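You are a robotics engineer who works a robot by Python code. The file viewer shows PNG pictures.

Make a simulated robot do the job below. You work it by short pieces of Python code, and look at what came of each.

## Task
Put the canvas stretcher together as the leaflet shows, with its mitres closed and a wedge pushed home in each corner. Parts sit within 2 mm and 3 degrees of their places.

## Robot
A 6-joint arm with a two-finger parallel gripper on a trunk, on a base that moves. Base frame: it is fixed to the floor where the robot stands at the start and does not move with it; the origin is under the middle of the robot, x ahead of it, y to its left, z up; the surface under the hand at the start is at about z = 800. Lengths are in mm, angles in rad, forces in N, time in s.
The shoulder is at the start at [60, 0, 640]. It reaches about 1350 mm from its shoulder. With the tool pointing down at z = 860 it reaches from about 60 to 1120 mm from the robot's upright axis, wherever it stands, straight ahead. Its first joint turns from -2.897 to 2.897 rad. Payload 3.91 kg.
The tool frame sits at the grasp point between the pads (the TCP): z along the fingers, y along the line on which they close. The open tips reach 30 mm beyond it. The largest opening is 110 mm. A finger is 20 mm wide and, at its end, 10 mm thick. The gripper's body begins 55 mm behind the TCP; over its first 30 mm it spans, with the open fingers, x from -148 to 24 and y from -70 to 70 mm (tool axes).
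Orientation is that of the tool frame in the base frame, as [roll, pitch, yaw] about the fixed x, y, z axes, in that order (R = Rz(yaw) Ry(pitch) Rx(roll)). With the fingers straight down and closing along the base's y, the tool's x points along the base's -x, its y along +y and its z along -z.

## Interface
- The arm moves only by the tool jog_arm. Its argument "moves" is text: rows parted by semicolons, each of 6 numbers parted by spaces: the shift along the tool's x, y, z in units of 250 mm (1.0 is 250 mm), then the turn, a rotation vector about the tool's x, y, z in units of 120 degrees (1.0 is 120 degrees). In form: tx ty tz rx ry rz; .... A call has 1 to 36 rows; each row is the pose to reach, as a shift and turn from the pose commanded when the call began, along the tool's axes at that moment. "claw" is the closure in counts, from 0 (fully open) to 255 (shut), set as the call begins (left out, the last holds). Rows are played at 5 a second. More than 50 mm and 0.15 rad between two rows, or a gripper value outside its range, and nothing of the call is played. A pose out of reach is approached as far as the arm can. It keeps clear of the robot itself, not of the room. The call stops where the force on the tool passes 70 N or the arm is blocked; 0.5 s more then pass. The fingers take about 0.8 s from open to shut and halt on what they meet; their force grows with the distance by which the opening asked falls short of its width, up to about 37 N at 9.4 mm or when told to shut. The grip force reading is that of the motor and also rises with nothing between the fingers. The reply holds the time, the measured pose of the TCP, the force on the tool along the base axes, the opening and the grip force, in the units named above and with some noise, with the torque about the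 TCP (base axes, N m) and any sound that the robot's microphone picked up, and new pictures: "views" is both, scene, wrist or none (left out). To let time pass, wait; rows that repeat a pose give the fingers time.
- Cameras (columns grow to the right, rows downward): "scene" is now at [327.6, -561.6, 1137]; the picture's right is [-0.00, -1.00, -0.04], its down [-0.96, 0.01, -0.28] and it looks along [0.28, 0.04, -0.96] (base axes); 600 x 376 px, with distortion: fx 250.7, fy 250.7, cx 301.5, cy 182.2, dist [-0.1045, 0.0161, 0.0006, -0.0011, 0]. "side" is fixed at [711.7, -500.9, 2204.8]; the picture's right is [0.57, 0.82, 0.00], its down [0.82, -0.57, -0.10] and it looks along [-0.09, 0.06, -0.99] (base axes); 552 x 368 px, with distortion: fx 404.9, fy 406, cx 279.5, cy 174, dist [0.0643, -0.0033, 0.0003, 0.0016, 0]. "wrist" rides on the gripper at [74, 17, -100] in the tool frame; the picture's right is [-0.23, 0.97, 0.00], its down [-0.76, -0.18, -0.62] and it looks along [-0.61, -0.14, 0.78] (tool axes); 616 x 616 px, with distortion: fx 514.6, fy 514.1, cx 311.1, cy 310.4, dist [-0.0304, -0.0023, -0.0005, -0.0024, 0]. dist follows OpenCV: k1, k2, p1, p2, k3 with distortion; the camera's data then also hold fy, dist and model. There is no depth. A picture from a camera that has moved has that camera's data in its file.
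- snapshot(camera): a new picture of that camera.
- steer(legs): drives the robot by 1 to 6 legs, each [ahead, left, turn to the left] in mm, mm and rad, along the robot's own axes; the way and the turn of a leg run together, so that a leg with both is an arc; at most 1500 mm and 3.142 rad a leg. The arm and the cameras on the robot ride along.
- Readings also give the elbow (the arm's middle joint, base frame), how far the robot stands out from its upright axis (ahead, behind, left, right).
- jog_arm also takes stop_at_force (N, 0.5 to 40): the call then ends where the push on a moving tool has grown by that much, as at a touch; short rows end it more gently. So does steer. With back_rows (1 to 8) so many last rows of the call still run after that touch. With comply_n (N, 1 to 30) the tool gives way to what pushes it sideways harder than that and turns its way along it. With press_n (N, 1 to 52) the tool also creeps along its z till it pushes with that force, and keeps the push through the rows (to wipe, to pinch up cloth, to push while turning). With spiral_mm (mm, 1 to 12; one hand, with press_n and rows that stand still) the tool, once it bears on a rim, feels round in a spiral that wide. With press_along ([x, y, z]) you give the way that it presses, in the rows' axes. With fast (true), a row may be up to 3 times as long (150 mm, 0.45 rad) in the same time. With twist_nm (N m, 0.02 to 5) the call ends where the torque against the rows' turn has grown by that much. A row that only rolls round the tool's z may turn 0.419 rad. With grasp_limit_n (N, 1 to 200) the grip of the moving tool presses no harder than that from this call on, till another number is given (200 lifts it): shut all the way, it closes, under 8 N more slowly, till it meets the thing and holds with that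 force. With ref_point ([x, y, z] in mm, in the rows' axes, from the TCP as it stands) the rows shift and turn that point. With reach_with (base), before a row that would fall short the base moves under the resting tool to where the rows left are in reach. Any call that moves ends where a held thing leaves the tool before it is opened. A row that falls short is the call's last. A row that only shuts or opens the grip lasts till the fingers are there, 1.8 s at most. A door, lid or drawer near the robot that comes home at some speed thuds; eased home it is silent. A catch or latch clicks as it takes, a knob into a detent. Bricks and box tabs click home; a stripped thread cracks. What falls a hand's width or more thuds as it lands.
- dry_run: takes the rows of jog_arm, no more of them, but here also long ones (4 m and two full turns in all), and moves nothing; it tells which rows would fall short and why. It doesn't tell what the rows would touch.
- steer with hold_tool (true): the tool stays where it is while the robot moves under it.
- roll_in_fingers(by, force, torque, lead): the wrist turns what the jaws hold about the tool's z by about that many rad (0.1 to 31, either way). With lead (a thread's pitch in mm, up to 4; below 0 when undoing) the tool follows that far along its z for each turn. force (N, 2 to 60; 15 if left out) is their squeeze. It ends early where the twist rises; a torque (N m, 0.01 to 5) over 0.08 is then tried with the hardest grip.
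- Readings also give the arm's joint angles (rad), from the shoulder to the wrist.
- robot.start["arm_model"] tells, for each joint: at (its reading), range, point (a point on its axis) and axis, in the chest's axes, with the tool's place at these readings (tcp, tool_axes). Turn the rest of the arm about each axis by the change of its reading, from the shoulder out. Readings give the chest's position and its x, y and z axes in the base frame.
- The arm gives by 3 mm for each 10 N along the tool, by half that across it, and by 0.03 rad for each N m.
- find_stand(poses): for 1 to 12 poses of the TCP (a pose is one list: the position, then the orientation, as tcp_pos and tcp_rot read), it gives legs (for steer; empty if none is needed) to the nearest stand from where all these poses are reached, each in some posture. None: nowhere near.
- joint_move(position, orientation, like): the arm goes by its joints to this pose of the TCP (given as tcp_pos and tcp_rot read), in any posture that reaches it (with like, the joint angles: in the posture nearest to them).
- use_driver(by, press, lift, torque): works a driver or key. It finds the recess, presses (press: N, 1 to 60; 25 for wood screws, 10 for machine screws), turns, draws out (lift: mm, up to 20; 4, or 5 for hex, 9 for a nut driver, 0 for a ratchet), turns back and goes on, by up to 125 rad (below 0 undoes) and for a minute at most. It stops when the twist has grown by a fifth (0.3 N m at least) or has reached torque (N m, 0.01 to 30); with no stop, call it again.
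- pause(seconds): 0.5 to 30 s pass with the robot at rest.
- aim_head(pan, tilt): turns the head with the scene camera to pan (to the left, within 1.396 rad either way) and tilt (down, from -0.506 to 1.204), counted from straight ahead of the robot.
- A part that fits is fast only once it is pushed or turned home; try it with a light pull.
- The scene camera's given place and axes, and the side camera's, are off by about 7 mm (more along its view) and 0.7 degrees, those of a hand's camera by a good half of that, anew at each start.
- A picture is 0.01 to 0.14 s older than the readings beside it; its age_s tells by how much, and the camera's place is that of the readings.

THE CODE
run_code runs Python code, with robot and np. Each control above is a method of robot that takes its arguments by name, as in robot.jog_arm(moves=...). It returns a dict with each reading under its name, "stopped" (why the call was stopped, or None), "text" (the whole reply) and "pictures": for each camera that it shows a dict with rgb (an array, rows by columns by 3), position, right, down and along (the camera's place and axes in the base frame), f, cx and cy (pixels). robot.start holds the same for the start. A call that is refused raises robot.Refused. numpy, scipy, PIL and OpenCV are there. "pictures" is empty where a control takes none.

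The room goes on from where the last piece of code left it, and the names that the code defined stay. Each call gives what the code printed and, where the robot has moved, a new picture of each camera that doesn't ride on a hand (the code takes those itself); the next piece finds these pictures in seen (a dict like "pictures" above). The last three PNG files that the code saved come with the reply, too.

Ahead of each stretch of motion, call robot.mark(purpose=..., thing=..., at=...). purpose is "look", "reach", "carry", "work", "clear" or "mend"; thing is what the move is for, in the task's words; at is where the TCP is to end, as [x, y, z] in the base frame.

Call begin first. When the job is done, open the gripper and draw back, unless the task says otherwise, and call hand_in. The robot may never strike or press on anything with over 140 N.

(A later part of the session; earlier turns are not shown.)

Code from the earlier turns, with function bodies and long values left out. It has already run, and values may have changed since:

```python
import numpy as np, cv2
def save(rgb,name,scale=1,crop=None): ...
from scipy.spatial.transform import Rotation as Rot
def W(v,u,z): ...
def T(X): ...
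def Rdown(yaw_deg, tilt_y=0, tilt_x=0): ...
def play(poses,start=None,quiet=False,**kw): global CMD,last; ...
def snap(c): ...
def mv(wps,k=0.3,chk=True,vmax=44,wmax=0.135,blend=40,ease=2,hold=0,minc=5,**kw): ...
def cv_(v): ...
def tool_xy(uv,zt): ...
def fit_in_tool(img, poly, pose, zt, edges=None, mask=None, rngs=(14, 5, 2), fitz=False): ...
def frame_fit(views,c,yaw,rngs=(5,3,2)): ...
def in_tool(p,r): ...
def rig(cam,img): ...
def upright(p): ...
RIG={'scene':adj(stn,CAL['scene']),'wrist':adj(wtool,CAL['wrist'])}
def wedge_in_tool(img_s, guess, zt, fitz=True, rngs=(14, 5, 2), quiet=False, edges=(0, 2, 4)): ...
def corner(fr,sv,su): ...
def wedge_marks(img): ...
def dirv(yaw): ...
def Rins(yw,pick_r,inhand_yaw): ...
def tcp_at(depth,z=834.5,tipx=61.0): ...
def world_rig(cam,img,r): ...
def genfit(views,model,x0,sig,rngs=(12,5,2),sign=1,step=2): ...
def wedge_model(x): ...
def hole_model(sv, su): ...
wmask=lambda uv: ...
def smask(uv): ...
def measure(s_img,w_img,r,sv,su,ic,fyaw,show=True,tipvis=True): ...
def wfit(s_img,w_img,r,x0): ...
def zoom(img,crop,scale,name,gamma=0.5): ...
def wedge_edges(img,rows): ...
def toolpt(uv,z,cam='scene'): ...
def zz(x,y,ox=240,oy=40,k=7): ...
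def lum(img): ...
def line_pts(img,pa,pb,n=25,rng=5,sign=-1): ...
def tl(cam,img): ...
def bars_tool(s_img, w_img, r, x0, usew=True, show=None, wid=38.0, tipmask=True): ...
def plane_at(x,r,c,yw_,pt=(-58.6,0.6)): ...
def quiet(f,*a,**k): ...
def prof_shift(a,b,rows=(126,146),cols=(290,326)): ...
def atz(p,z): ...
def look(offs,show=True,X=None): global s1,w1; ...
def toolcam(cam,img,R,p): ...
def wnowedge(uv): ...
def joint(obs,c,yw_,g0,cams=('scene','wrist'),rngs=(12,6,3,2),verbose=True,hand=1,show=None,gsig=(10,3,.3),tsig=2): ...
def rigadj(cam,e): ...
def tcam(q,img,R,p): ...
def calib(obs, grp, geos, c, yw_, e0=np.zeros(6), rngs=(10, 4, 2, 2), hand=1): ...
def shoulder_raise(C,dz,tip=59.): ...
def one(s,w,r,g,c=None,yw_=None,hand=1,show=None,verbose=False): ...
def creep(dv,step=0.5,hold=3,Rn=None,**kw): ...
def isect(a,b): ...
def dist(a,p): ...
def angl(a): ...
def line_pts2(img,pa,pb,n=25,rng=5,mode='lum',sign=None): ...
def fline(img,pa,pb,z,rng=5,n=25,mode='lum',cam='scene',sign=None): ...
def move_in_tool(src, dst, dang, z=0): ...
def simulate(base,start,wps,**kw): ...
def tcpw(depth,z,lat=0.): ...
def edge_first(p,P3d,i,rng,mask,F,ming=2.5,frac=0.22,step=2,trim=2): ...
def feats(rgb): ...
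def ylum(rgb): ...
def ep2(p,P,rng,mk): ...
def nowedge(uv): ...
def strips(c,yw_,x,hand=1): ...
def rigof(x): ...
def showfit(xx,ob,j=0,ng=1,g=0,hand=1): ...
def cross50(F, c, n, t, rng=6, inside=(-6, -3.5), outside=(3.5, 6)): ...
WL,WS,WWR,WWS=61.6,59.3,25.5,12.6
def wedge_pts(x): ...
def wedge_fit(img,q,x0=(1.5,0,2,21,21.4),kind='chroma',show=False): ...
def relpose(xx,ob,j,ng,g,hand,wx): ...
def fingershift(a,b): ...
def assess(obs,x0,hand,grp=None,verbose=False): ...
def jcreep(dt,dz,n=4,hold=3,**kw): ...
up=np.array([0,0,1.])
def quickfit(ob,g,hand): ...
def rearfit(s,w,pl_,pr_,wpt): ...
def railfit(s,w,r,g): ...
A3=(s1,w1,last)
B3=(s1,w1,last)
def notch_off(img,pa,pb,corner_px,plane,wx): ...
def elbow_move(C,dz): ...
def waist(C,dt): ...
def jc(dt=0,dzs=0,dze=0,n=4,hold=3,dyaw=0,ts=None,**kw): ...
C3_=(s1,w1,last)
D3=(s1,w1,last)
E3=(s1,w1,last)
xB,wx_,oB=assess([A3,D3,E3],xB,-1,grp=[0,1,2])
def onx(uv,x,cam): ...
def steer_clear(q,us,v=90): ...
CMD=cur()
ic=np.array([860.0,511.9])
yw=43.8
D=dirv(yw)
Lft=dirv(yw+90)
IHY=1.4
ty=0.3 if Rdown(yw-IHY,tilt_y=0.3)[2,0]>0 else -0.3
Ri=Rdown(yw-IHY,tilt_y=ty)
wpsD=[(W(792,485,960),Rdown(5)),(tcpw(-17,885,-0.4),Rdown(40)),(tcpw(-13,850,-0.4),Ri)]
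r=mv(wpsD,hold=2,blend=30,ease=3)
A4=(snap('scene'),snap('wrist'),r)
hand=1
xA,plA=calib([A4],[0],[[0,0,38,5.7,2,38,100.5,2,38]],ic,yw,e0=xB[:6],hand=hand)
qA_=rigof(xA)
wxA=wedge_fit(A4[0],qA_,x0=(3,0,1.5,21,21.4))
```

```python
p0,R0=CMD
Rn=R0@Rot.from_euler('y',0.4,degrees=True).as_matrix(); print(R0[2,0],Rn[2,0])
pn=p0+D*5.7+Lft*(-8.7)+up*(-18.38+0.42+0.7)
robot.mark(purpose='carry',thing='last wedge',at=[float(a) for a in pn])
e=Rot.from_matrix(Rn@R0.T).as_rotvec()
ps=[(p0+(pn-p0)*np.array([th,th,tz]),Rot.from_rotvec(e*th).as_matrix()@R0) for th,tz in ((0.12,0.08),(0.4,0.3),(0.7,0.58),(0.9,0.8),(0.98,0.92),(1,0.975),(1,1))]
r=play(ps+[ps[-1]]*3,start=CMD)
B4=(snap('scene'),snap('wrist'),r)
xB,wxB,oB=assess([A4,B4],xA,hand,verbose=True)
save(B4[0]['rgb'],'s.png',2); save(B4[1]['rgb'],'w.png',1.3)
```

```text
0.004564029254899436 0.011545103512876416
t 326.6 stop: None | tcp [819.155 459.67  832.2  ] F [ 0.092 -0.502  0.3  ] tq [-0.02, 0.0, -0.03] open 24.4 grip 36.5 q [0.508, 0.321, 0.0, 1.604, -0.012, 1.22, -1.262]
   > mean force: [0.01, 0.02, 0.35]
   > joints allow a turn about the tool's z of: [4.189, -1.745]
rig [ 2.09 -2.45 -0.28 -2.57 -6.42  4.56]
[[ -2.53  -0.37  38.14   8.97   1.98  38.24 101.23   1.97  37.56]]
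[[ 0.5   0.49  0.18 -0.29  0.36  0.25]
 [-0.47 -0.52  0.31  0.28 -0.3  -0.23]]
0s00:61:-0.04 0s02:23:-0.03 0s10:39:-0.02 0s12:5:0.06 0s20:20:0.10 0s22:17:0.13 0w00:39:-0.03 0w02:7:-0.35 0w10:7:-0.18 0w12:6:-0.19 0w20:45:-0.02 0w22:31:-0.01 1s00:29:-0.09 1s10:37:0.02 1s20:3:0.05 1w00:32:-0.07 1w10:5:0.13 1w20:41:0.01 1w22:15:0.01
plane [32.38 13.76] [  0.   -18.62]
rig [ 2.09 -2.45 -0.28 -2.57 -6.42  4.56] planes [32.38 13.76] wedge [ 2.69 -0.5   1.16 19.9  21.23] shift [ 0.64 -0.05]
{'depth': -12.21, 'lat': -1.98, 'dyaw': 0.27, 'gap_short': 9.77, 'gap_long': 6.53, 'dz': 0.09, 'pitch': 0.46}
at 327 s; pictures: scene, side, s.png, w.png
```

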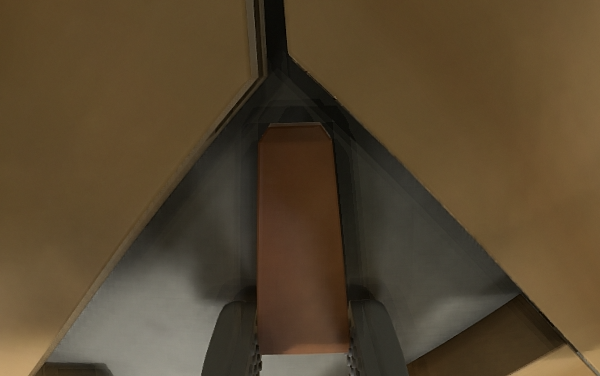

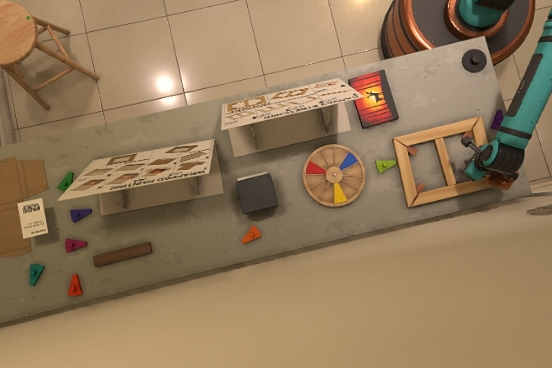

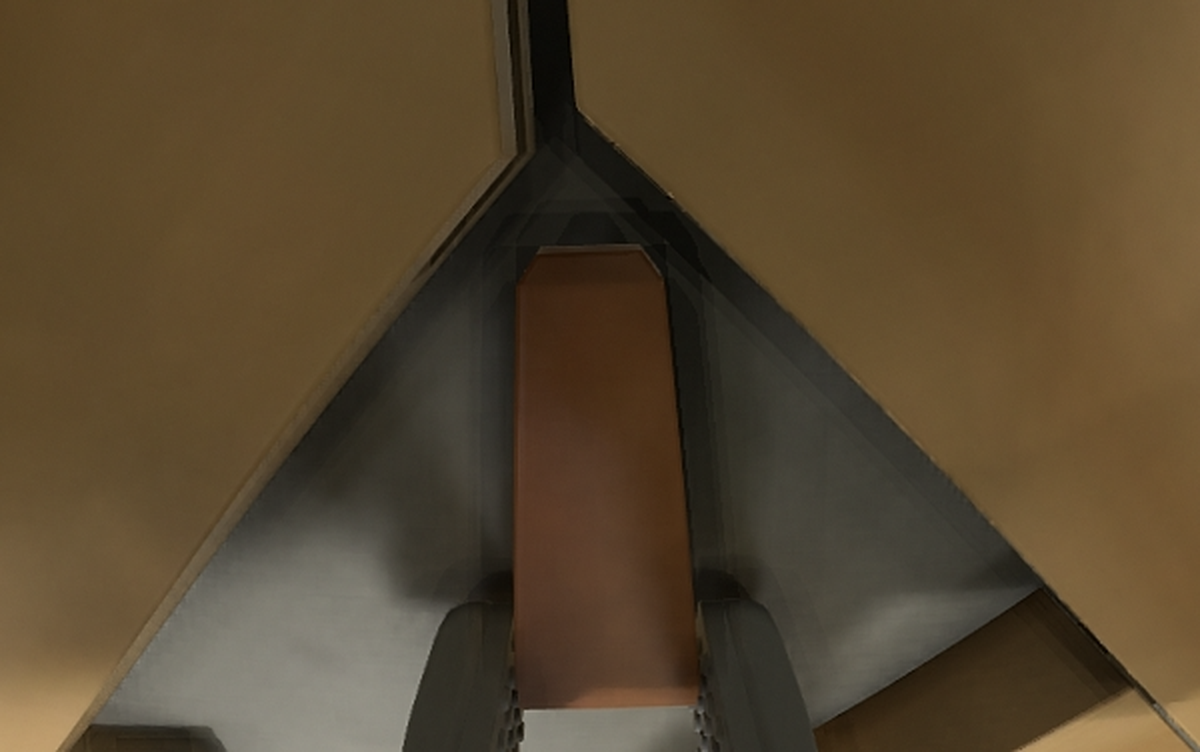

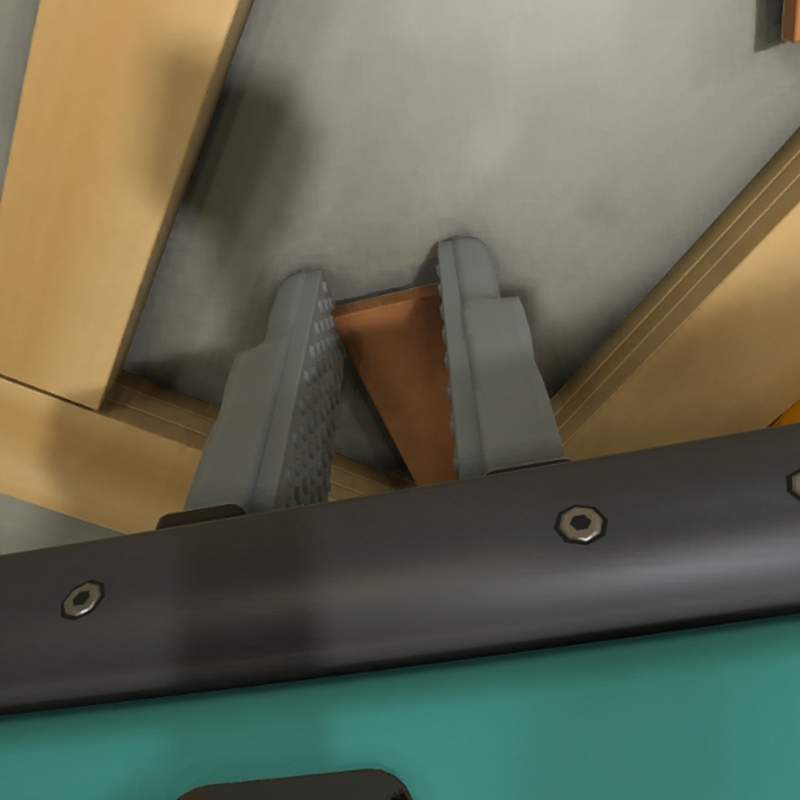

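```python
RIG['scene']=rigof(xB)
wxA2=wedge_fit(A4[0],RIG['scene'],x0=(3,0,1.5,21,21.4))[0]; print(wxA2)
relpose(xB,B4,1,1,0,hand,wxA2)
print(toolpt([(249.5,74),(288,54)],13.76)); M=wedge_pts(wxA2); print(M['tc'])
zoom(B4[0],(190,0,370,170),6,'s.png',0.45)
zoom(B4[1],(230,170,390,390),5,'w.png',0.6)
```

```text
[ 2.688 -0.569  1.256 20.184 21.182]
{'depth': -12.22, 'lat': -1.96, 'dyaw': 0.36, 'gap_short': 9.76, 'gap_long': 6.56, 'dz': -0.19, 'pitch': 0.13}
[[-67.143   6.206  13.76 ]
 [-69.48    1.119  13.76 ]]
[-58.898   0.782  20.145]
at 327 s; pictures: s.png, w.png
```

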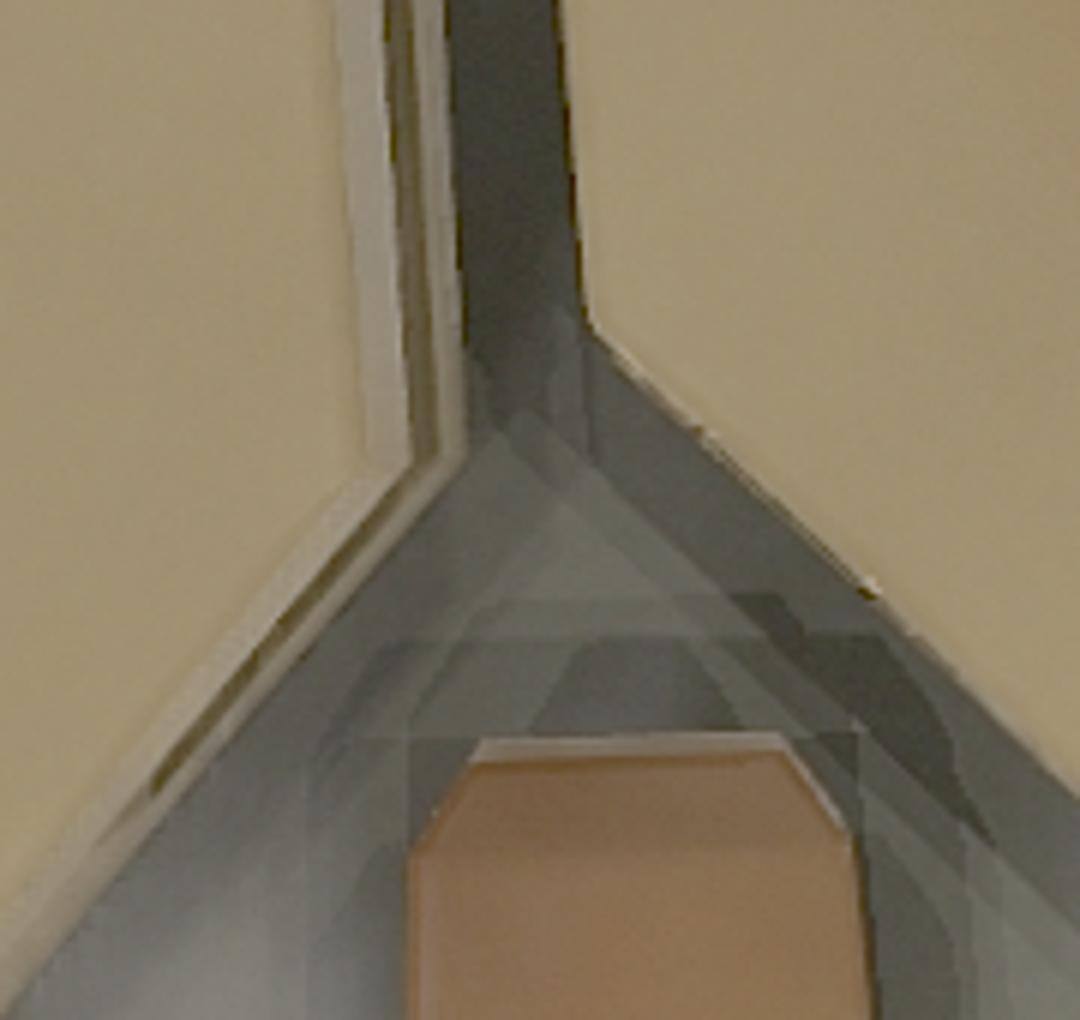

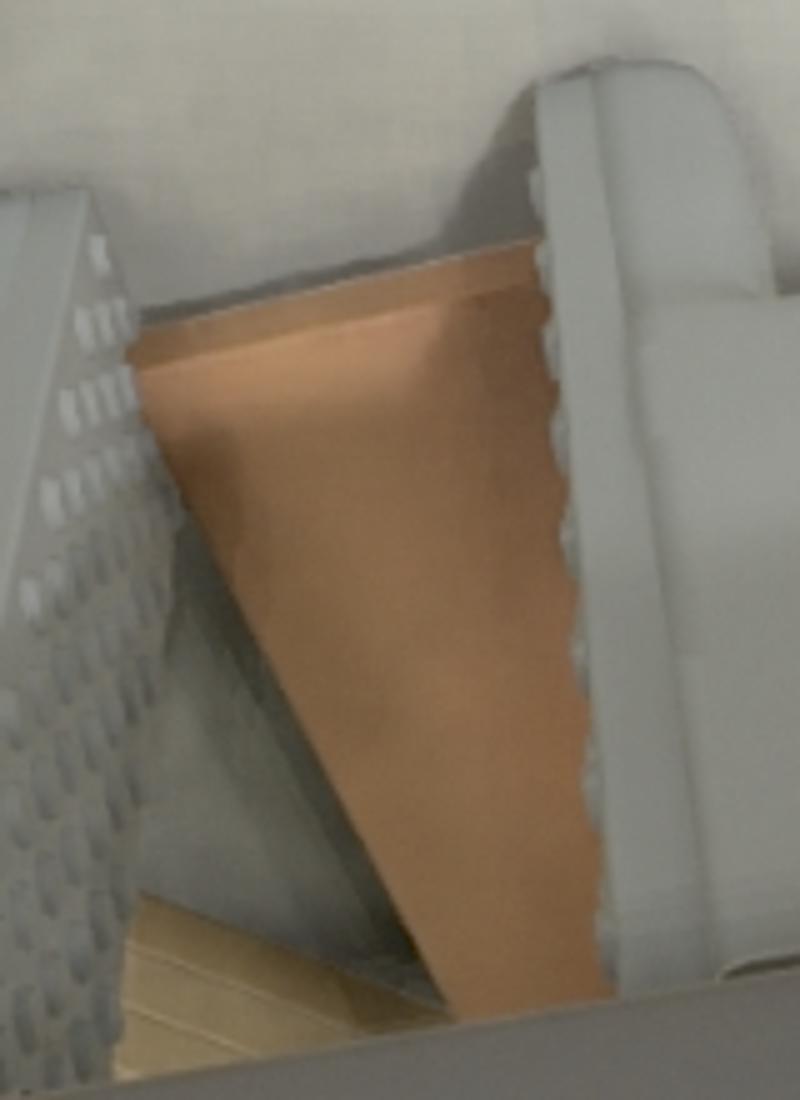

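```python
robot.mark(purpose='work',thing='wedge (rear-left corner)',at=[float(a) for a in CMD[0]+D*11])
r=jc(dt=11.5,dyaw=-0.95,ts=[0.12,0.35,0.6,0.8,0.93,1],hold=2)
C4=(snap('scene'),snap('wrist'),r)
xC,wxC,oC=assess([A4,B4,C4],xB,hand,grp=[0,0,1],verbose=True)
zoom(C4[0],(150,0,450,376),3,'s.png',0.5)
```

```text
tip move: along 10.74 left 3.06 up -0.00
dq mrad [-14.7  -0.    0.    0.    0.   -0.   16.5]
t 328.3 stop: None | tcp [824.949 468.106 831.7  ] F [-0.242 -0.204  0.1  ] tq [0.02, -0.01, 0.04] open 24.4 grip 37.3 q [0.494, 0.321, 0.0, 1.604, -0.01, 1.22, -1.248]
   > mean force: [-0.19, -0.13, 0.27]
   > joints allow a turn about the tool's z of: [4.189, -1.745]
rig [ 2.42 -2.39 -0.51 -2.23 -7.1   5.13]
[[ -2.68  -0.39  38.15   8.72   1.95  38.25 101.16   1.97  37.5 ]
 [ -0.08   1.46  38.12   9.79   1.82  38.33 101.82   1.84  37.56]]
[[ 0.5   0.49 -0.07  0.35  0.32  0.37]
 [-0.45 -0.51  0.06  0.82 -0.1  -0.35]
 [-0.03 -0.03  0.38 -0.16  0.03 -0.09]]
0s00:61:-0.04 0s02:22:-0.01 0s10:39:-0.02 0s12:5:0.11 0s20:20:0.13 0s22:18:0.13 0w00:39:-0.03 0w02:8:-0.22 0w10:7:-0.09 0w12:6:-0.12 0w20:45:-0.02 0w22:31:-0.02 1s00:27:-0.09 1s10:37:-0.00 1s20:3:0.03 1w00:32:-0.09 1w10:5:0.21 1w20:41:0.00 1w22:15:-0.00 2s00:28:-0.02 2s10:36:0.01 2w00:34:0.00 2w02:5:0.05 2w10:9:-0.12 2w12:7:-0.15 2w20:36:-0.01
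plane [32.15 13.52 13.54] [  0.   -18.63 -18.61]
rig [ 2.42 -2.39 -0.51 -2.23 -7.1   5.13] planes [32.15 13.52 13.54] wedge [ 2.84 -0.45  1.21 19.74 20.96] shift [0.68 0.04]
{'depth': -4.19, 'lat': -0.79, 'dyaw': -1.5, 'gap_short': 0.42, 'gap_long': -0.86, 'dz': 0.03, 'pitch': 0.55}
at 328 s; pictures: scene, side, s.png
```

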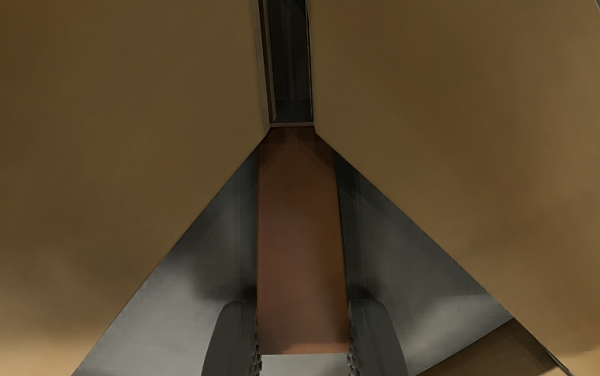

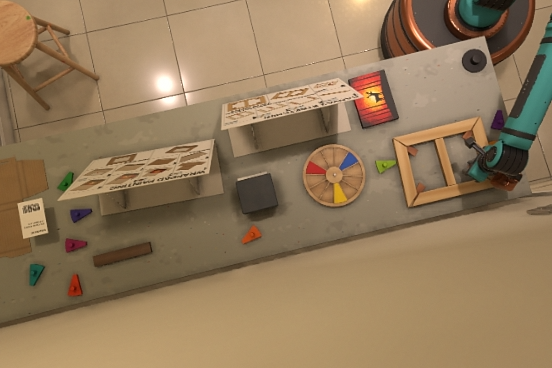

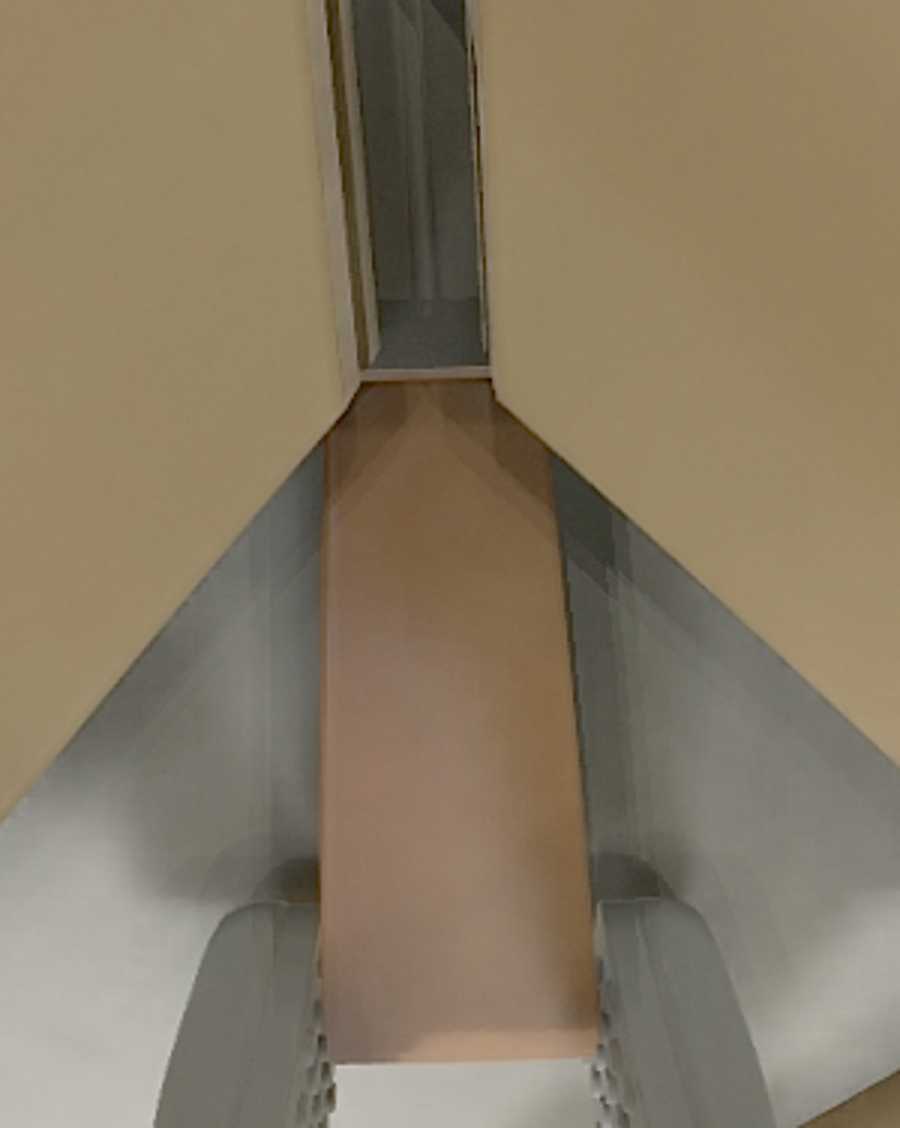

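```python
sv=(ic.copy(),yw)
ic=np.array([705,512.5]); yw=134.3
obs3=[A3,B3,C3_,D3,E3]
print([type(o) for o in obs3],[T(o[2]['tcp_pos'])[2] for o in obs3],[o[2]['time_s'] for o in obs3],[o[2].get('mean force') for o in obs3])
x3,pl3=calib(obs3,[0,0,1,2,3],[[0,0,38,0,0,38,98,0,38]]*4,ic,yw,e0=np.array([2.15,0.34,0.06,4.85,-2,0.18]),hand=-1,rngs=(14,9,5,3,2))
for o in obs3[:4]: print(wedge_fit(o[0],rigof(x3),x0=(1.2,0,3,21,21.4)))
ic,yw=sv
for o in (A4,B4,C4): print(wedge_fit(o[0],rigof(xC),x0=(3,0,1.5,20,21)))
```

```text
[<class 'tuple'>, <class 'tuple'>, <class 'tuple'>, <class 'tuple'>, <class 'tuple'>] [np.float64(850.6), np.float64(834.5), np.float64(833.1), np.float64(833.5), np.float64(831.2)] [279.2, 281.2, 282.7, 284.4, 286.3] [[0.24, -0.01, -0.34], [0.14, -0.14, 0.16], [-0.11, -0.07, 0.15], [-0.09, -0.09, 0.03], [0.01, 0.08, 0.18]]
rig [ 2.5   0.3  -0.06  3.84 -2.27  0.77]
[[ -1.85  -0.09  38.15  -0.64   1.2   37.93 104.38   1.48  37.7 ]
 [ -1.74  -0.1   38.19  -1.88   1.03  37.87  98.    -0.    38.  ]
 [ -2.59  -0.1   38.16  -0.06   1.02  37.88  98.     0.    38.  ]
 [ -0.09  -0.44  38.17  -0.2    1.09  37.91  98.     0.    38.  ]]
[[ 0.33  0.4  -0.92 -0.55  0.96 -0.76]
 [-0.3  -0.21  1.15 -2.05  2.33  0.57]
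 [-0.02  0.05  0.81 -1.96  1.88 -0.05]
 [ 0.02  0.05 -0.35 -1.92  1.97 -0.06]
 [-0.01 -0.01  1.37 -2.64  1.37 -0.04]]
0s00:53:0.16 0s02:5:0.34 0s10:39:-0.01 0s12:24:0.02 0s20:19:0.05 0s22:9:0.09 0w00:26:0.01 0w02:18:-0.18 0w10:20:-0.04 0w12:19:-0.09 0w20:40:0.37 0w22:13:0.10 1s00:47:-0.03 1s02:3:-0.04 1s10:39:0.04 1w00:23:-0.32 1w02:11:-0.41 1w10:21:0.04 1w12:12:0.14 1w20:34:-0.38 1w22:1:0.88 2s00:43:-0.02 2s10:38:0.00 2w00:22:-0.32 2w02:10:-0.40 2w10:20:0.06 2w12:12:0.08 3s00:44:-0.00 3s10:37:0.01 3w00:22:-0.36 3w02:9:-0.49 3w10:19:0.04 3w12:11:0.09 4s00:33:0.01 4s02:8:0.00 4s10:30:0.03 4s12:18:-0.01 4w00:22:-0.10 4w02:6:-0.51 4w10:20:0.07 4w12:18:0.10
plane [31.24 17.1  15.36 14.6  13.97] [  0.   -14.14 -15.88 -16.64 -17.27]
(array([ 1.753,  0.29 ,  3.032, 21.067, 21.791]), np.float64(0.1781482375696645), 60)
(array([ 1.511,  0.289,  3.052, 21.322, 21.649]), np.float64(0.15495867911408068), 59)
(array([ 1.468,  0.303,  3.036, 21.492, 21.636]), np.float64(0.1776219330921456), 60)
(array([ 1.542,  0.262,  3.096, 21.348, 21.677]), np.float64(0.15359997328190833), 58)
(array([ 2.988, -0.481,  1.223, 19.972, 21.009]), np.float64(0.12248095261153101), 60)
(array([ 2.986, -0.407,  1.128, 19.684, 21.053]), np.float64(0.17509496314176143), 60)
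(array([ 2.844, -0.452,  1.207, 19.737, 20.96 ]), np.float64(0.13787153960266094), 58)
at 328 s; pictures: none, as the robot has not moved
```

```python
robot.mark(purpose='work',thing='wedge (rear-left corner)',at=[float(a) for a in CMD[0]+D*2-up])
r=jc(dt=2.2,dzs=-0.9,dyaw=-0.1,n=6,hold=4)
D4=(snap('scene'),snap('wrist'),r)
xD,wxD,oD=assess([A4,B4,C4,D4],xB,hand,grp=[0,0,1,2],verbose=True)
zoom(D4[0],(150,0,450,376),3,'s.png',0.5)
```

```text
tip move: along 2.11 left 0.50 up -0.90
dq mrad [-2.8  1.2  0.   0.   0.   0.   1.7]
t 330.4 stop: None | tcp [824.264 469.017 831.1  ] F [ 0.111 -0.279 -0.3  ] tq [-0.03, 0.01, -0.03] open 24.4 grip 37.0 q [0.492, 0.321, 0.0, 1.606, -0.012, 1.218, -1.244]
   > mean force: [0.14, -0.02, -0.11]
   > joints allow a turn about the tool's z of: [4.189, -1.745]
rig [ 2.52 -2.35 -0.56 -1.84 -7.38  5.42]
[[ -2.72  -0.4   38.15   8.63   1.94  38.24 101.15   1.97  37.48]
 [ -0.11   1.45  38.12   9.71   1.81  38.32 101.79   1.84  37.56]
 [  0.88   2.07  38.12   9.59   1.53  38.29 102.08   1.82  37.56]]
[[ 0.5   0.49 -0.13  0.66  0.5   0.38]
 [-0.45 -0.51  0.01  1.1   0.07 -0.36]
 [-0.03 -0.03  0.32  0.28  0.14 -0.09]
 [-0.03 -0.05 -0.26 -0.63 -0.18 -0.11]]
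0s00:61:-0.03 0s02:23:-0.02 0s10:39:-0.02 0s12:5:0.11 0s20:20:0.14 0s22:18:0.14 0w00:39:-0.04 0w02:8:-0.23 0w10:7:-0.05 0w12:6:-0.10 0w20:45:-0.02 0w22:31:-0.01 1s00:27:-0.07 1s10:37:-0.00 1s20:3:0.03 1w00:32:-0.09 1w10:5:0.26 1w20:41:0.01 1w22:15:-0.00 2s00:28:-0.00 2s10:36:0.01 2w00:34:-0.00 2w02:5:0.05 2w10:9:-0.07 2w12:7:-0.13 2w20:36:-0.01 3s00:26:0.05 3s10:36:0.02 3w00:34:0.01 3w02:2:0.06 3w10:10:-0.08 3w12:6:-0.08 3w20:36:0.00
plane [32.09 13.45 13.48 12.12] [  0.   -18.63 -18.6  -19.96]
rig [ 2.52 -2.35 -0.56 -1.84 -7.38  5.42] planes [32.09 13.45 13.48 12.12] wedge [ 2.99 -0.45  1.25 19.68 20.97] shift [ 0.76 -0.03]
{'depth': -4.84, 'lat': -0.52, 'dyaw': -2.13, 'gap_short': 0.75, 'gap_long': -0.04, 'dz': -1.33, 'pitch': 0.44}
at 330 s; pictures: scene, side, s.png
```

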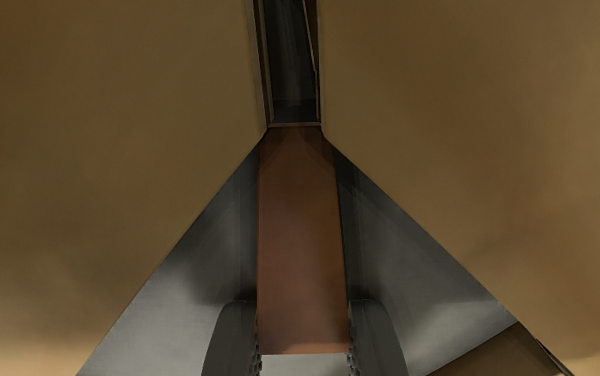

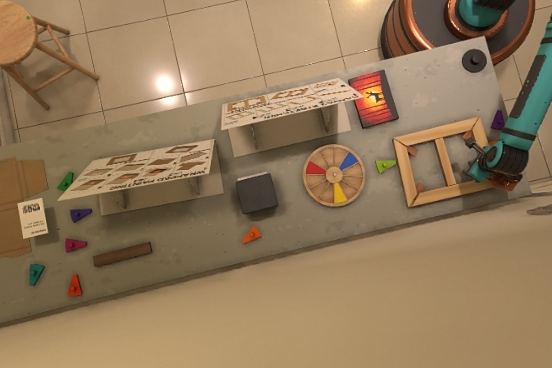

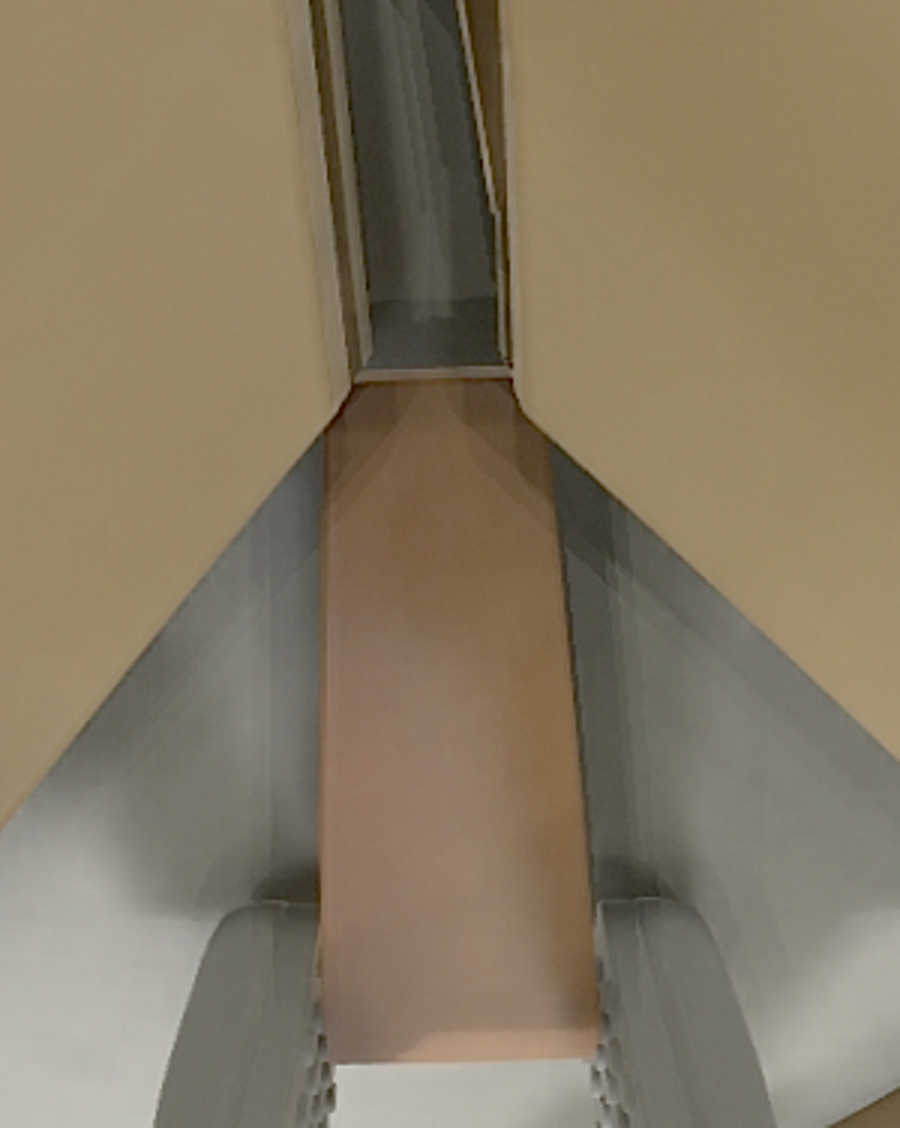

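```python
robot.mark(purpose='mend',thing='wedge (rear-left corner)',at=[float(a) for a in CMD[0]+up*2.4])
r=jc(dzs=2.4,ts=[0.25,0.6,0.85,1],hold=3)
E4=(snap('scene'),snap('wrist'),r)
xE,wxE,oE=assess([A4,B4,D4,E4],xB,hand,grp=[0,0,1,2],verbose=True)
zoom(E4[0],(230,60,370,190),7,'s.png',0.5)
```

```text
tip move: along -0.15 left 0.50 up 2.40
dq mrad [ 0.  -3.1  0.   0.  -0.  -0.   0. ]
t 331.9 stop: None | tcp [823.769 471.618 832.8  ] F [-0.092  0.502 -0.8  ] tq [-0.01, -0.0, -0.02] open 24.4 grip 36.7 q [0.489, 0.318, 0.0, 1.609, -0.014, 1.213, -1.241]
   > mean force: [-0.17, 0.2, -0.24]
   > joints allow a turn about the tool's z of: [4.189, -1.745]
rig [ 2.36 -2.32 -0.45 -1.77 -7.    5.01]
[[ -2.61  -0.38  38.16   8.72   1.96  38.26 101.17   1.97  37.51]
 [  0.97   2.08  38.14   9.67   1.56  38.3  102.11   1.83  37.56]
 [  2.41   2.59  38.01   9.47   1.55  38.35 101.45   1.81  37.56]]
[[ 0.5   0.49  0.    0.64  0.48  0.36]
 [-0.45 -0.51  0.13  1.13 -0.02 -0.34]
 [-0.03 -0.05 -0.14 -0.59 -0.1  -0.11]
 [-0.04 -0.1  -0.04  1.45  0.57 -0.15]]
0s00:61:-0.04 0s02:22:-0.00 0s10:39:-0.02 0s12:5:0.08 0s20:20:0.12 0s22:18:0.12 0w00:39:-0.04 0w02:8:-0.25 0w10:7:-0.06 0w12:6:-0.12 0w20:45:-0.03 0w22:31:-0.01 1s00:27:-0.07 1s10:37:0.01 1s20:3:0.02 1w00:32:-0.11 1w10:5:0.26 1w20:41:0.00 1w22:15:-0.00 2s00:26:0.06 2s10:36:0.02 2w00:34:0.01 2w02:2:0.01 2w10:10:-0.10 2w12:6:-0.11 2w20:36:0.01 3s00:27:-0.05 3s10:37:0.02 3w00:35:0.06 3w02:5:0.24 3w10:11:-0.11 3w12:9:-0.17 3w20:35:-0.00
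plane [32.22 13.58 12.25 14.05] [  0.   -18.63 -19.97 -18.17]
rig [ 2.36 -2.32 -0.45 -1.77 -7.    5.01] planes [32.22 13.58 12.25 14.05] wedge [ 2.87 -0.37  1.16 19.72 21.04] shift [0.57 0.01]
{'depth': -4.31, 'lat': 0.24, 'dyaw': -2.73, 'gap_short': -0.57, 'gap_long': 0.17, 'dz': 0.56, 'pitch': 0.47}
at 332 s; pictures: scene, side, s.png
```

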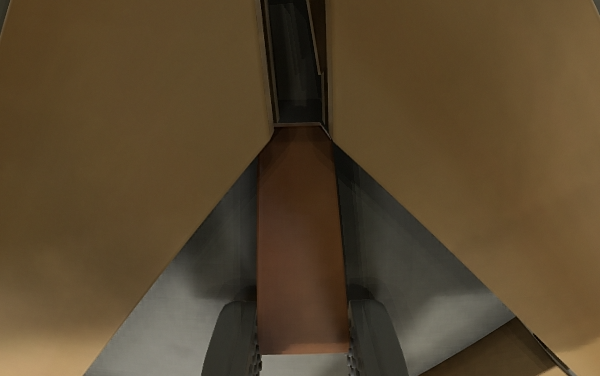

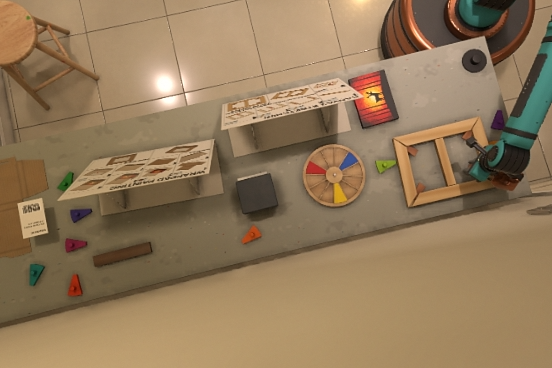

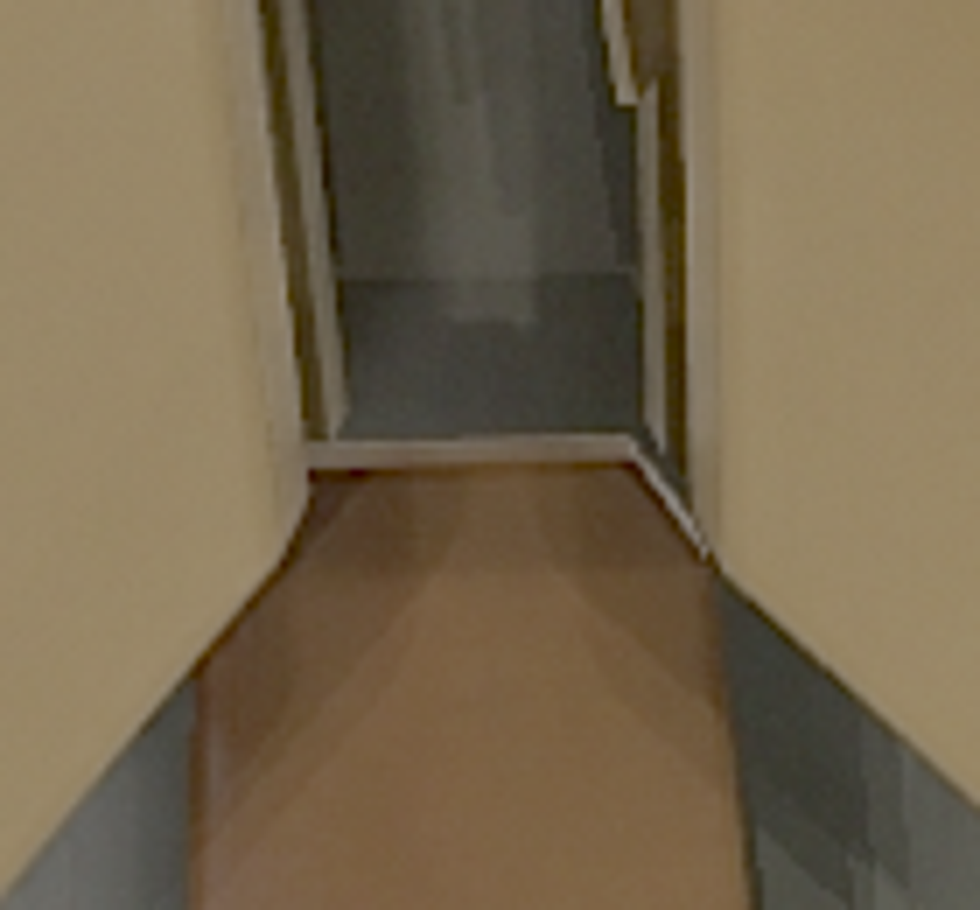

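```python
robot.mark(purpose='work',thing='wedge (rear-left corner)',at=[float(a) for a in CMD[0]+D*5])
r=jc(dt=5,dyaw=0,ts=[0.15,0.45,0.75,0.95,1],hold=3)
F4=(snap('scene'),snap('wrist'),r)
xF,wxF,oF=assess([A4,B4,E4,F4],xB,hand,grp=[0,0,1,2],verbose=True)
zoom(F4[0],(150,0,450,376),3,'s.png',0.5)
```

```text
tip move: along 4.66 left 1.82 up -0.00
dq mrad [-6.4 -0.   0.   0.   0.  -0.  -0. ]
t 333.6 stop: None | tcp [826.805 475.622 832.6  ] F [-0.205 -0.297 -0.3  ] tq [-0.04, 0.03, 0.0] open 24.4 grip 36.7 q [0.483, 0.318, 0.0, 1.606, -0.014, 1.215, -1.236]
   > mean force: [0.28, -0.29, -0.77]
   > joints allow a turn about the tool's z of: [4.189, -1.745]
rig [ 2.41 -2.3  -0.49 -2.01 -6.86  4.51]
[[ -2.63  -0.36  38.15   8.66   1.99  38.25 101.16   1.97  37.5 ]
 [  2.37   2.6   38.     9.42   1.57  38.35 101.44   1.8   37.56]
 [ -1.71  -0.29  38.14  10.01   1.54  38.34 100.52   1.8   37.56]]
[[ 0.5   0.49 -0.07  0.39  0.18  0.36]
 [-0.45 -0.51  0.07  0.93 -0.18 -0.34]
 [-0.04 -0.1  -0.09  1.19  0.36 -0.15]
 [-0.03 -0.02  0.6   0.56  0.65  0.03]]
0s00:62:-0.05 0s02:22:-0.01 0s10:39:-0.02 0s12:5:0.10 0s20:20:0.12 0s22:18:0.12 0w00:39:-0.03 0w02:7:-0.24 0w10:7:-0.07 0w12:6:-0.13 0w20:45:-0.03 0w22:31:-0.01 1s00:27:-0.06 1s10:37:0.01 1s20:3:0.03 1w00:32:-0.11 1w10:5:0.22 1w20:41:0.01 1w22:15:-0.00 2s00:27:-0.04 2s10:37:0.02 2w00:35:0.06 2w02:5:0.27 2w10:11:-0.12 2w12:9:-0.16 2w20:35:-0.00 3s10:34:0.01 3s12:5:0.01 3w00:16:0.00 3w10:13:-0.09 3w12:12:-0.11 3w20:33:-0.01
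plane [32.16 13.53 14.   14.46] [  0.   -18.63 -18.16 -17.7 ]
rig [ 2.41 -2.3  -0.49 -2.01 -6.86  4.51] planes [32.16 13.53 14.   14.46] wedge [ 2.88 -0.36  1.19 19.61 20.99] shift [0.62 0.04]
{'depth': 3.41, 'lat': 4.66, 'dyaw': 0.18, 'gap_short': -12.5, 'gap_long': -3.32, 'dz': 1.08, 'pitch': 0.51}
at 334 s; pictures: scene, side, s.png
```

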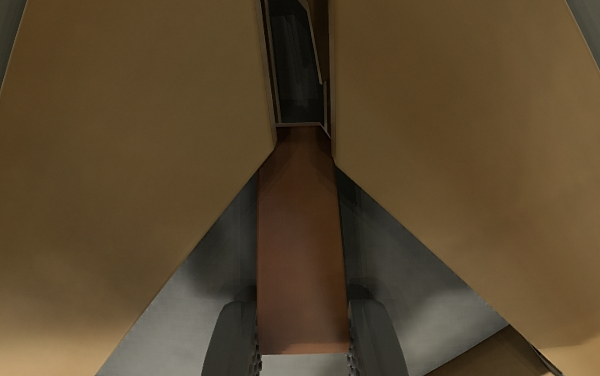

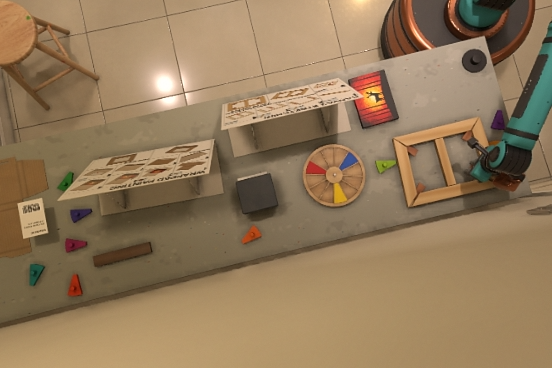

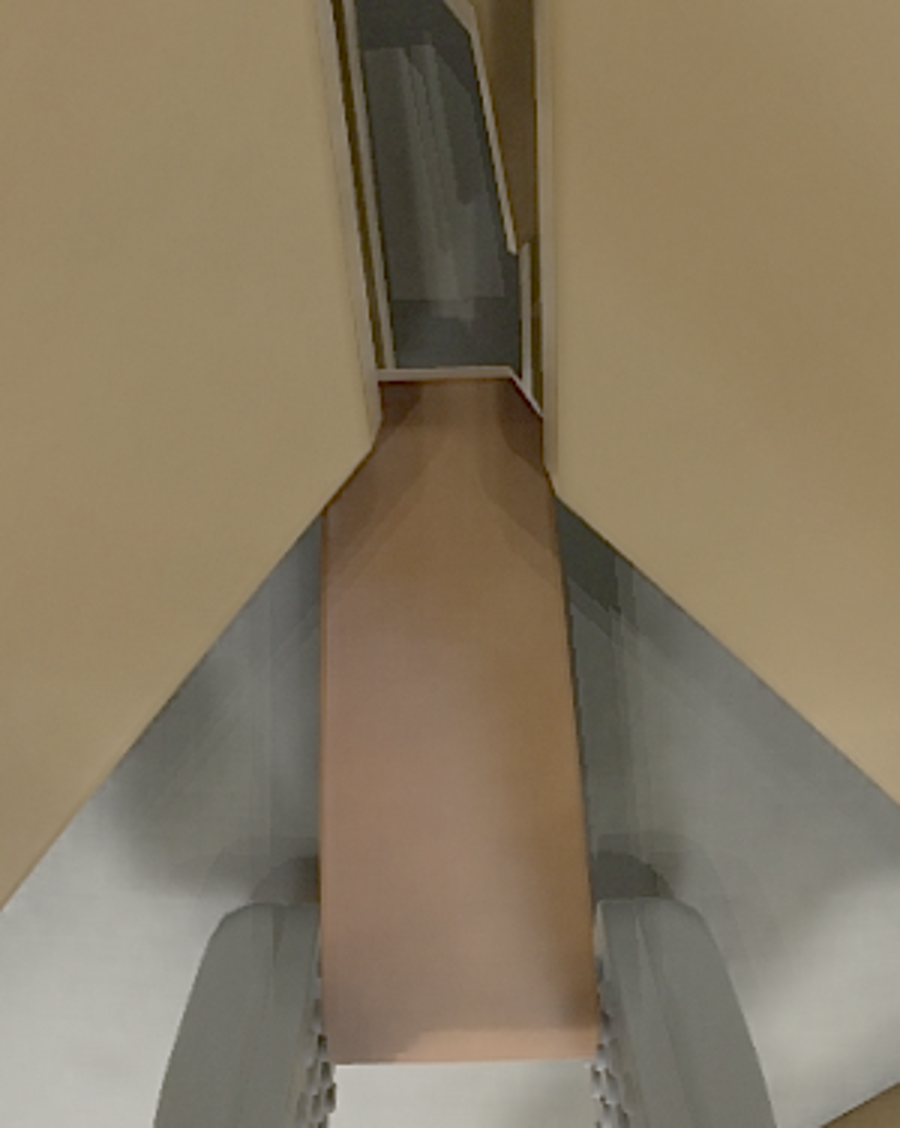

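```python
robot.mark(purpose='work',thing='wedge (rear-left corner)',at=[float(a) for a in CMD[0]-up*0.7])
r=jc(dzs=-0.7,ts=[0.5,1],hold=4)
G4=(snap('scene'),snap('wrist'),r)
xg,plg=calib([A4,B4,F4,G4],[0,0,1,2],[xB[6:15],np.r_[4.5,3.5,xF[26:33]],np.r_[4.5,3.5,xF[26:33]]],ic,yw,e0=xF[:6],hand=hand,rngs=(12,7,4,2))
print(wedge_fit(G4[0],rigof(xg),x0=(3,0,1.2,20,21)))
zoom(G4[0],(150,0,450,376),3,'s.png',0.5)
```

```text
tip move: along 0.05 left -0.15 up -0.70
dq mrad [-0.   0.9  0.  -0.   0.   0.  -0. ]
t 334.9 stop: None | tcp [827.267 474.73  833.9  ] F [ 0.129 -0.595 -0.8  ] tq [-0.06, -0.01, 0.0] open 24.4 grip 37.2 q [0.483, 0.318, 0.0, 1.607, -0.016, 1.215, -1.234]
   > mean force: [0.03, -0.34, -0.75]
   > joints allow a turn about the tool's z of: [4.189, -1.745]
rig [ 2.14 -2.14 -0.39 -2.22 -6.49  3.46]
[[ -2.32  -0.31  38.27   8.73   2.05  38.3  101.19   1.98  37.55]
 [  5.16   3.49  37.93  10.14   1.59  38.46 100.53   1.78  37.56]
 [  3.82   3.56  37.93  10.9    1.64  38.48 101.94   1.79  37.56]]
[[ 0.49  0.5   0.22  0.76  0.79  0.23]
 [-0.47 -0.52  0.35  1.87 -0.09 -0.22]
 [ 0.01 -0.02  0.78  1.18 -0.39 -0.01]
 [ 0.02  0.04 -0.43  0.75 -0.35 -0.  ]]
0s00:59:-0.04 0s02:23:-0.13 0s10:39:-0.05 0s12:5:0.02 0s20:20:0.08 0s22:18:0.10 0w00:39:-0.05 0w02:7:0.01 0w10:7:0.00 0w12:6:-0.17 0w20:45:-0.03 0w22:31:-0.03 1s00:28:-0.03 1s10:37:-0.01 1s20:3:0.06 1w00:33:-0.17 1w10:5:0.35 1w20:41:0.02 1w22:15:-0.00 2s00:27:0.05 2s02:6:0.09 2s10:35:-0.00 2s12:5:-0.05 2w00:35:0.07 2w02:6:0.01 2w10:13:-0.10 2w12:12:-0.04 2w20:33:-0.00 3s00:26:0.00 3s02:6:0.10 3s10:33:-0.00 3s12:5:-0.07 3w00:36:0.12 3w02:5:0.03 3w10:13:-0.16 3w12:12:-0.05 3w20:32:-0.01
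plane [32.42 13.83 14.7  14.79] [  0.   -18.59 -17.71 -17.63]
(array([ 2.434, -0.279,  1.29 , 20.028, 20.957]), np.float64(0.12796492426406442), 52)
at 335 s; pictures: scene, side, s.png
```

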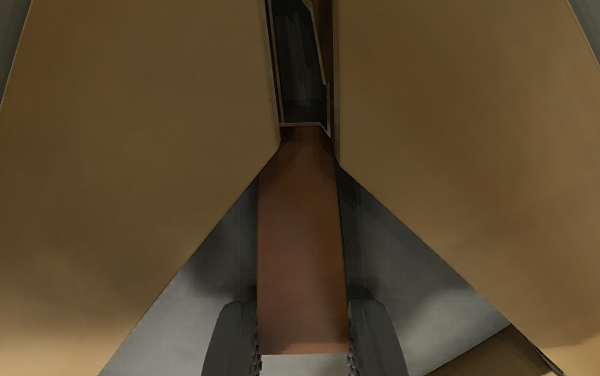

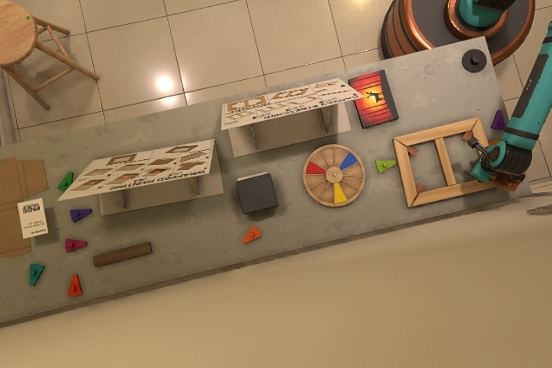

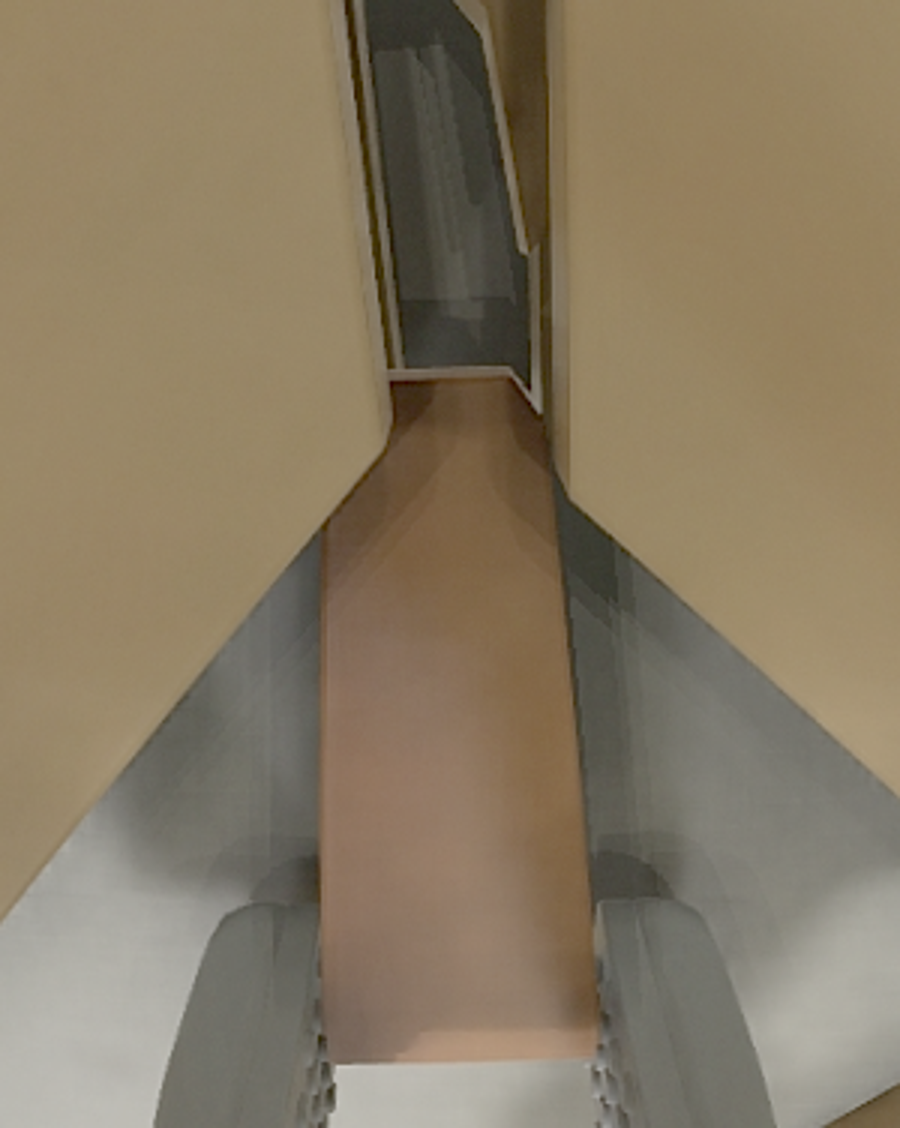

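```python
r=jc(dzs=-0.55,ts=[0.5,1],hold=4)
H4=(snap('scene'),snap('wrist'),r)
xg,plg=calib([A4,B4,G4,H4],[0,0,1,2],[xB[6:15],xg[24:33],xg[24:33]],ic,yw,e0=xg[:6],hand=hand,rngs=(9,5,3,2))
zoom(H4[0],(150,0,450,376),3,'s.png',0.5)
```

```text
tip move: along 0.04 left -0.11 up -0.55
dq mrad [-0.   0.7  0.  -0.   0.   0.  -0. ]
t 336.2 stop: None | tcp [826.022 474.342 832.4  ] F [ 0.297 -0.205  0.7  ] tq [-0.02, 0.01, 0.01] open 24.4 grip 36.9 q [0.483, 0.318, 0.0, 1.609, -0.012, 1.213, -1.236]
   > mean force: [-0.37, -0.22, 0.16]
   > joints allow a turn about the tool's z of: [4.189, -1.745]
rig [ 2.27 -2.1  -0.47 -1.85 -6.88  3.29]
[[ -2.39  -0.3   38.24   8.63   2.06  38.31 101.18   1.97  37.52]
 [  3.75   3.61  37.82  10.82   1.66  38.52 101.98   1.78  37.56]
 [  3.5    3.59  37.87   9.38   1.57  38.51 102.3    1.72  37.56]]
[[ 0.49  0.5   0.1   0.7   0.64  0.28]
 [-0.46 -0.52  0.24  1.77 -0.13 -0.27]
 [ 0.02 -0.   -0.54  0.09 -0.8  -0.01]
 [ 0.05 -0.    0.13 -0.36 -0.49  0.  ]]
0s00:59:-0.01 0s02:23:-0.11 0s10:39:-0.05 0s12:5:0.02 0s20:20:0.09 0s22:18:0.09 0w00:39:-0.05 0w02:7:-0.00 0w10:7:-0.03 0w12:6:-0.10 0w20:45:-0.03 0w22:31:-0.02 1s00:28:-0.04 1s10:37:0.00 1s20:3:0.06 1w00:33:-0.18 1w10:5:0.33 1w20:41:0.01 1w22:15:0.00 2s00:26:-0.02 2s02:6:0.06 2s10:33:0.00 2s12:5:-0.00 2w00:36:0.09 2w02:5:-0.03 2w10:13:-0.10 2w12:12:-0.04 2w20:32:-0.01 3s00:25:-0.04 3s02:5:0.10 3s10:34:0.01 3s12:4:-0.01 3w00:35:0.04 3w02:5:-0.20 3w10:12:-0.05 3w12:11:-0.01 3w20:33:-0.02
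plane [32.3  13.72 14.68 13.95] [  0.   -18.59 -17.62 -18.36]
at 336 s; pictures: scene, side, s.png
```

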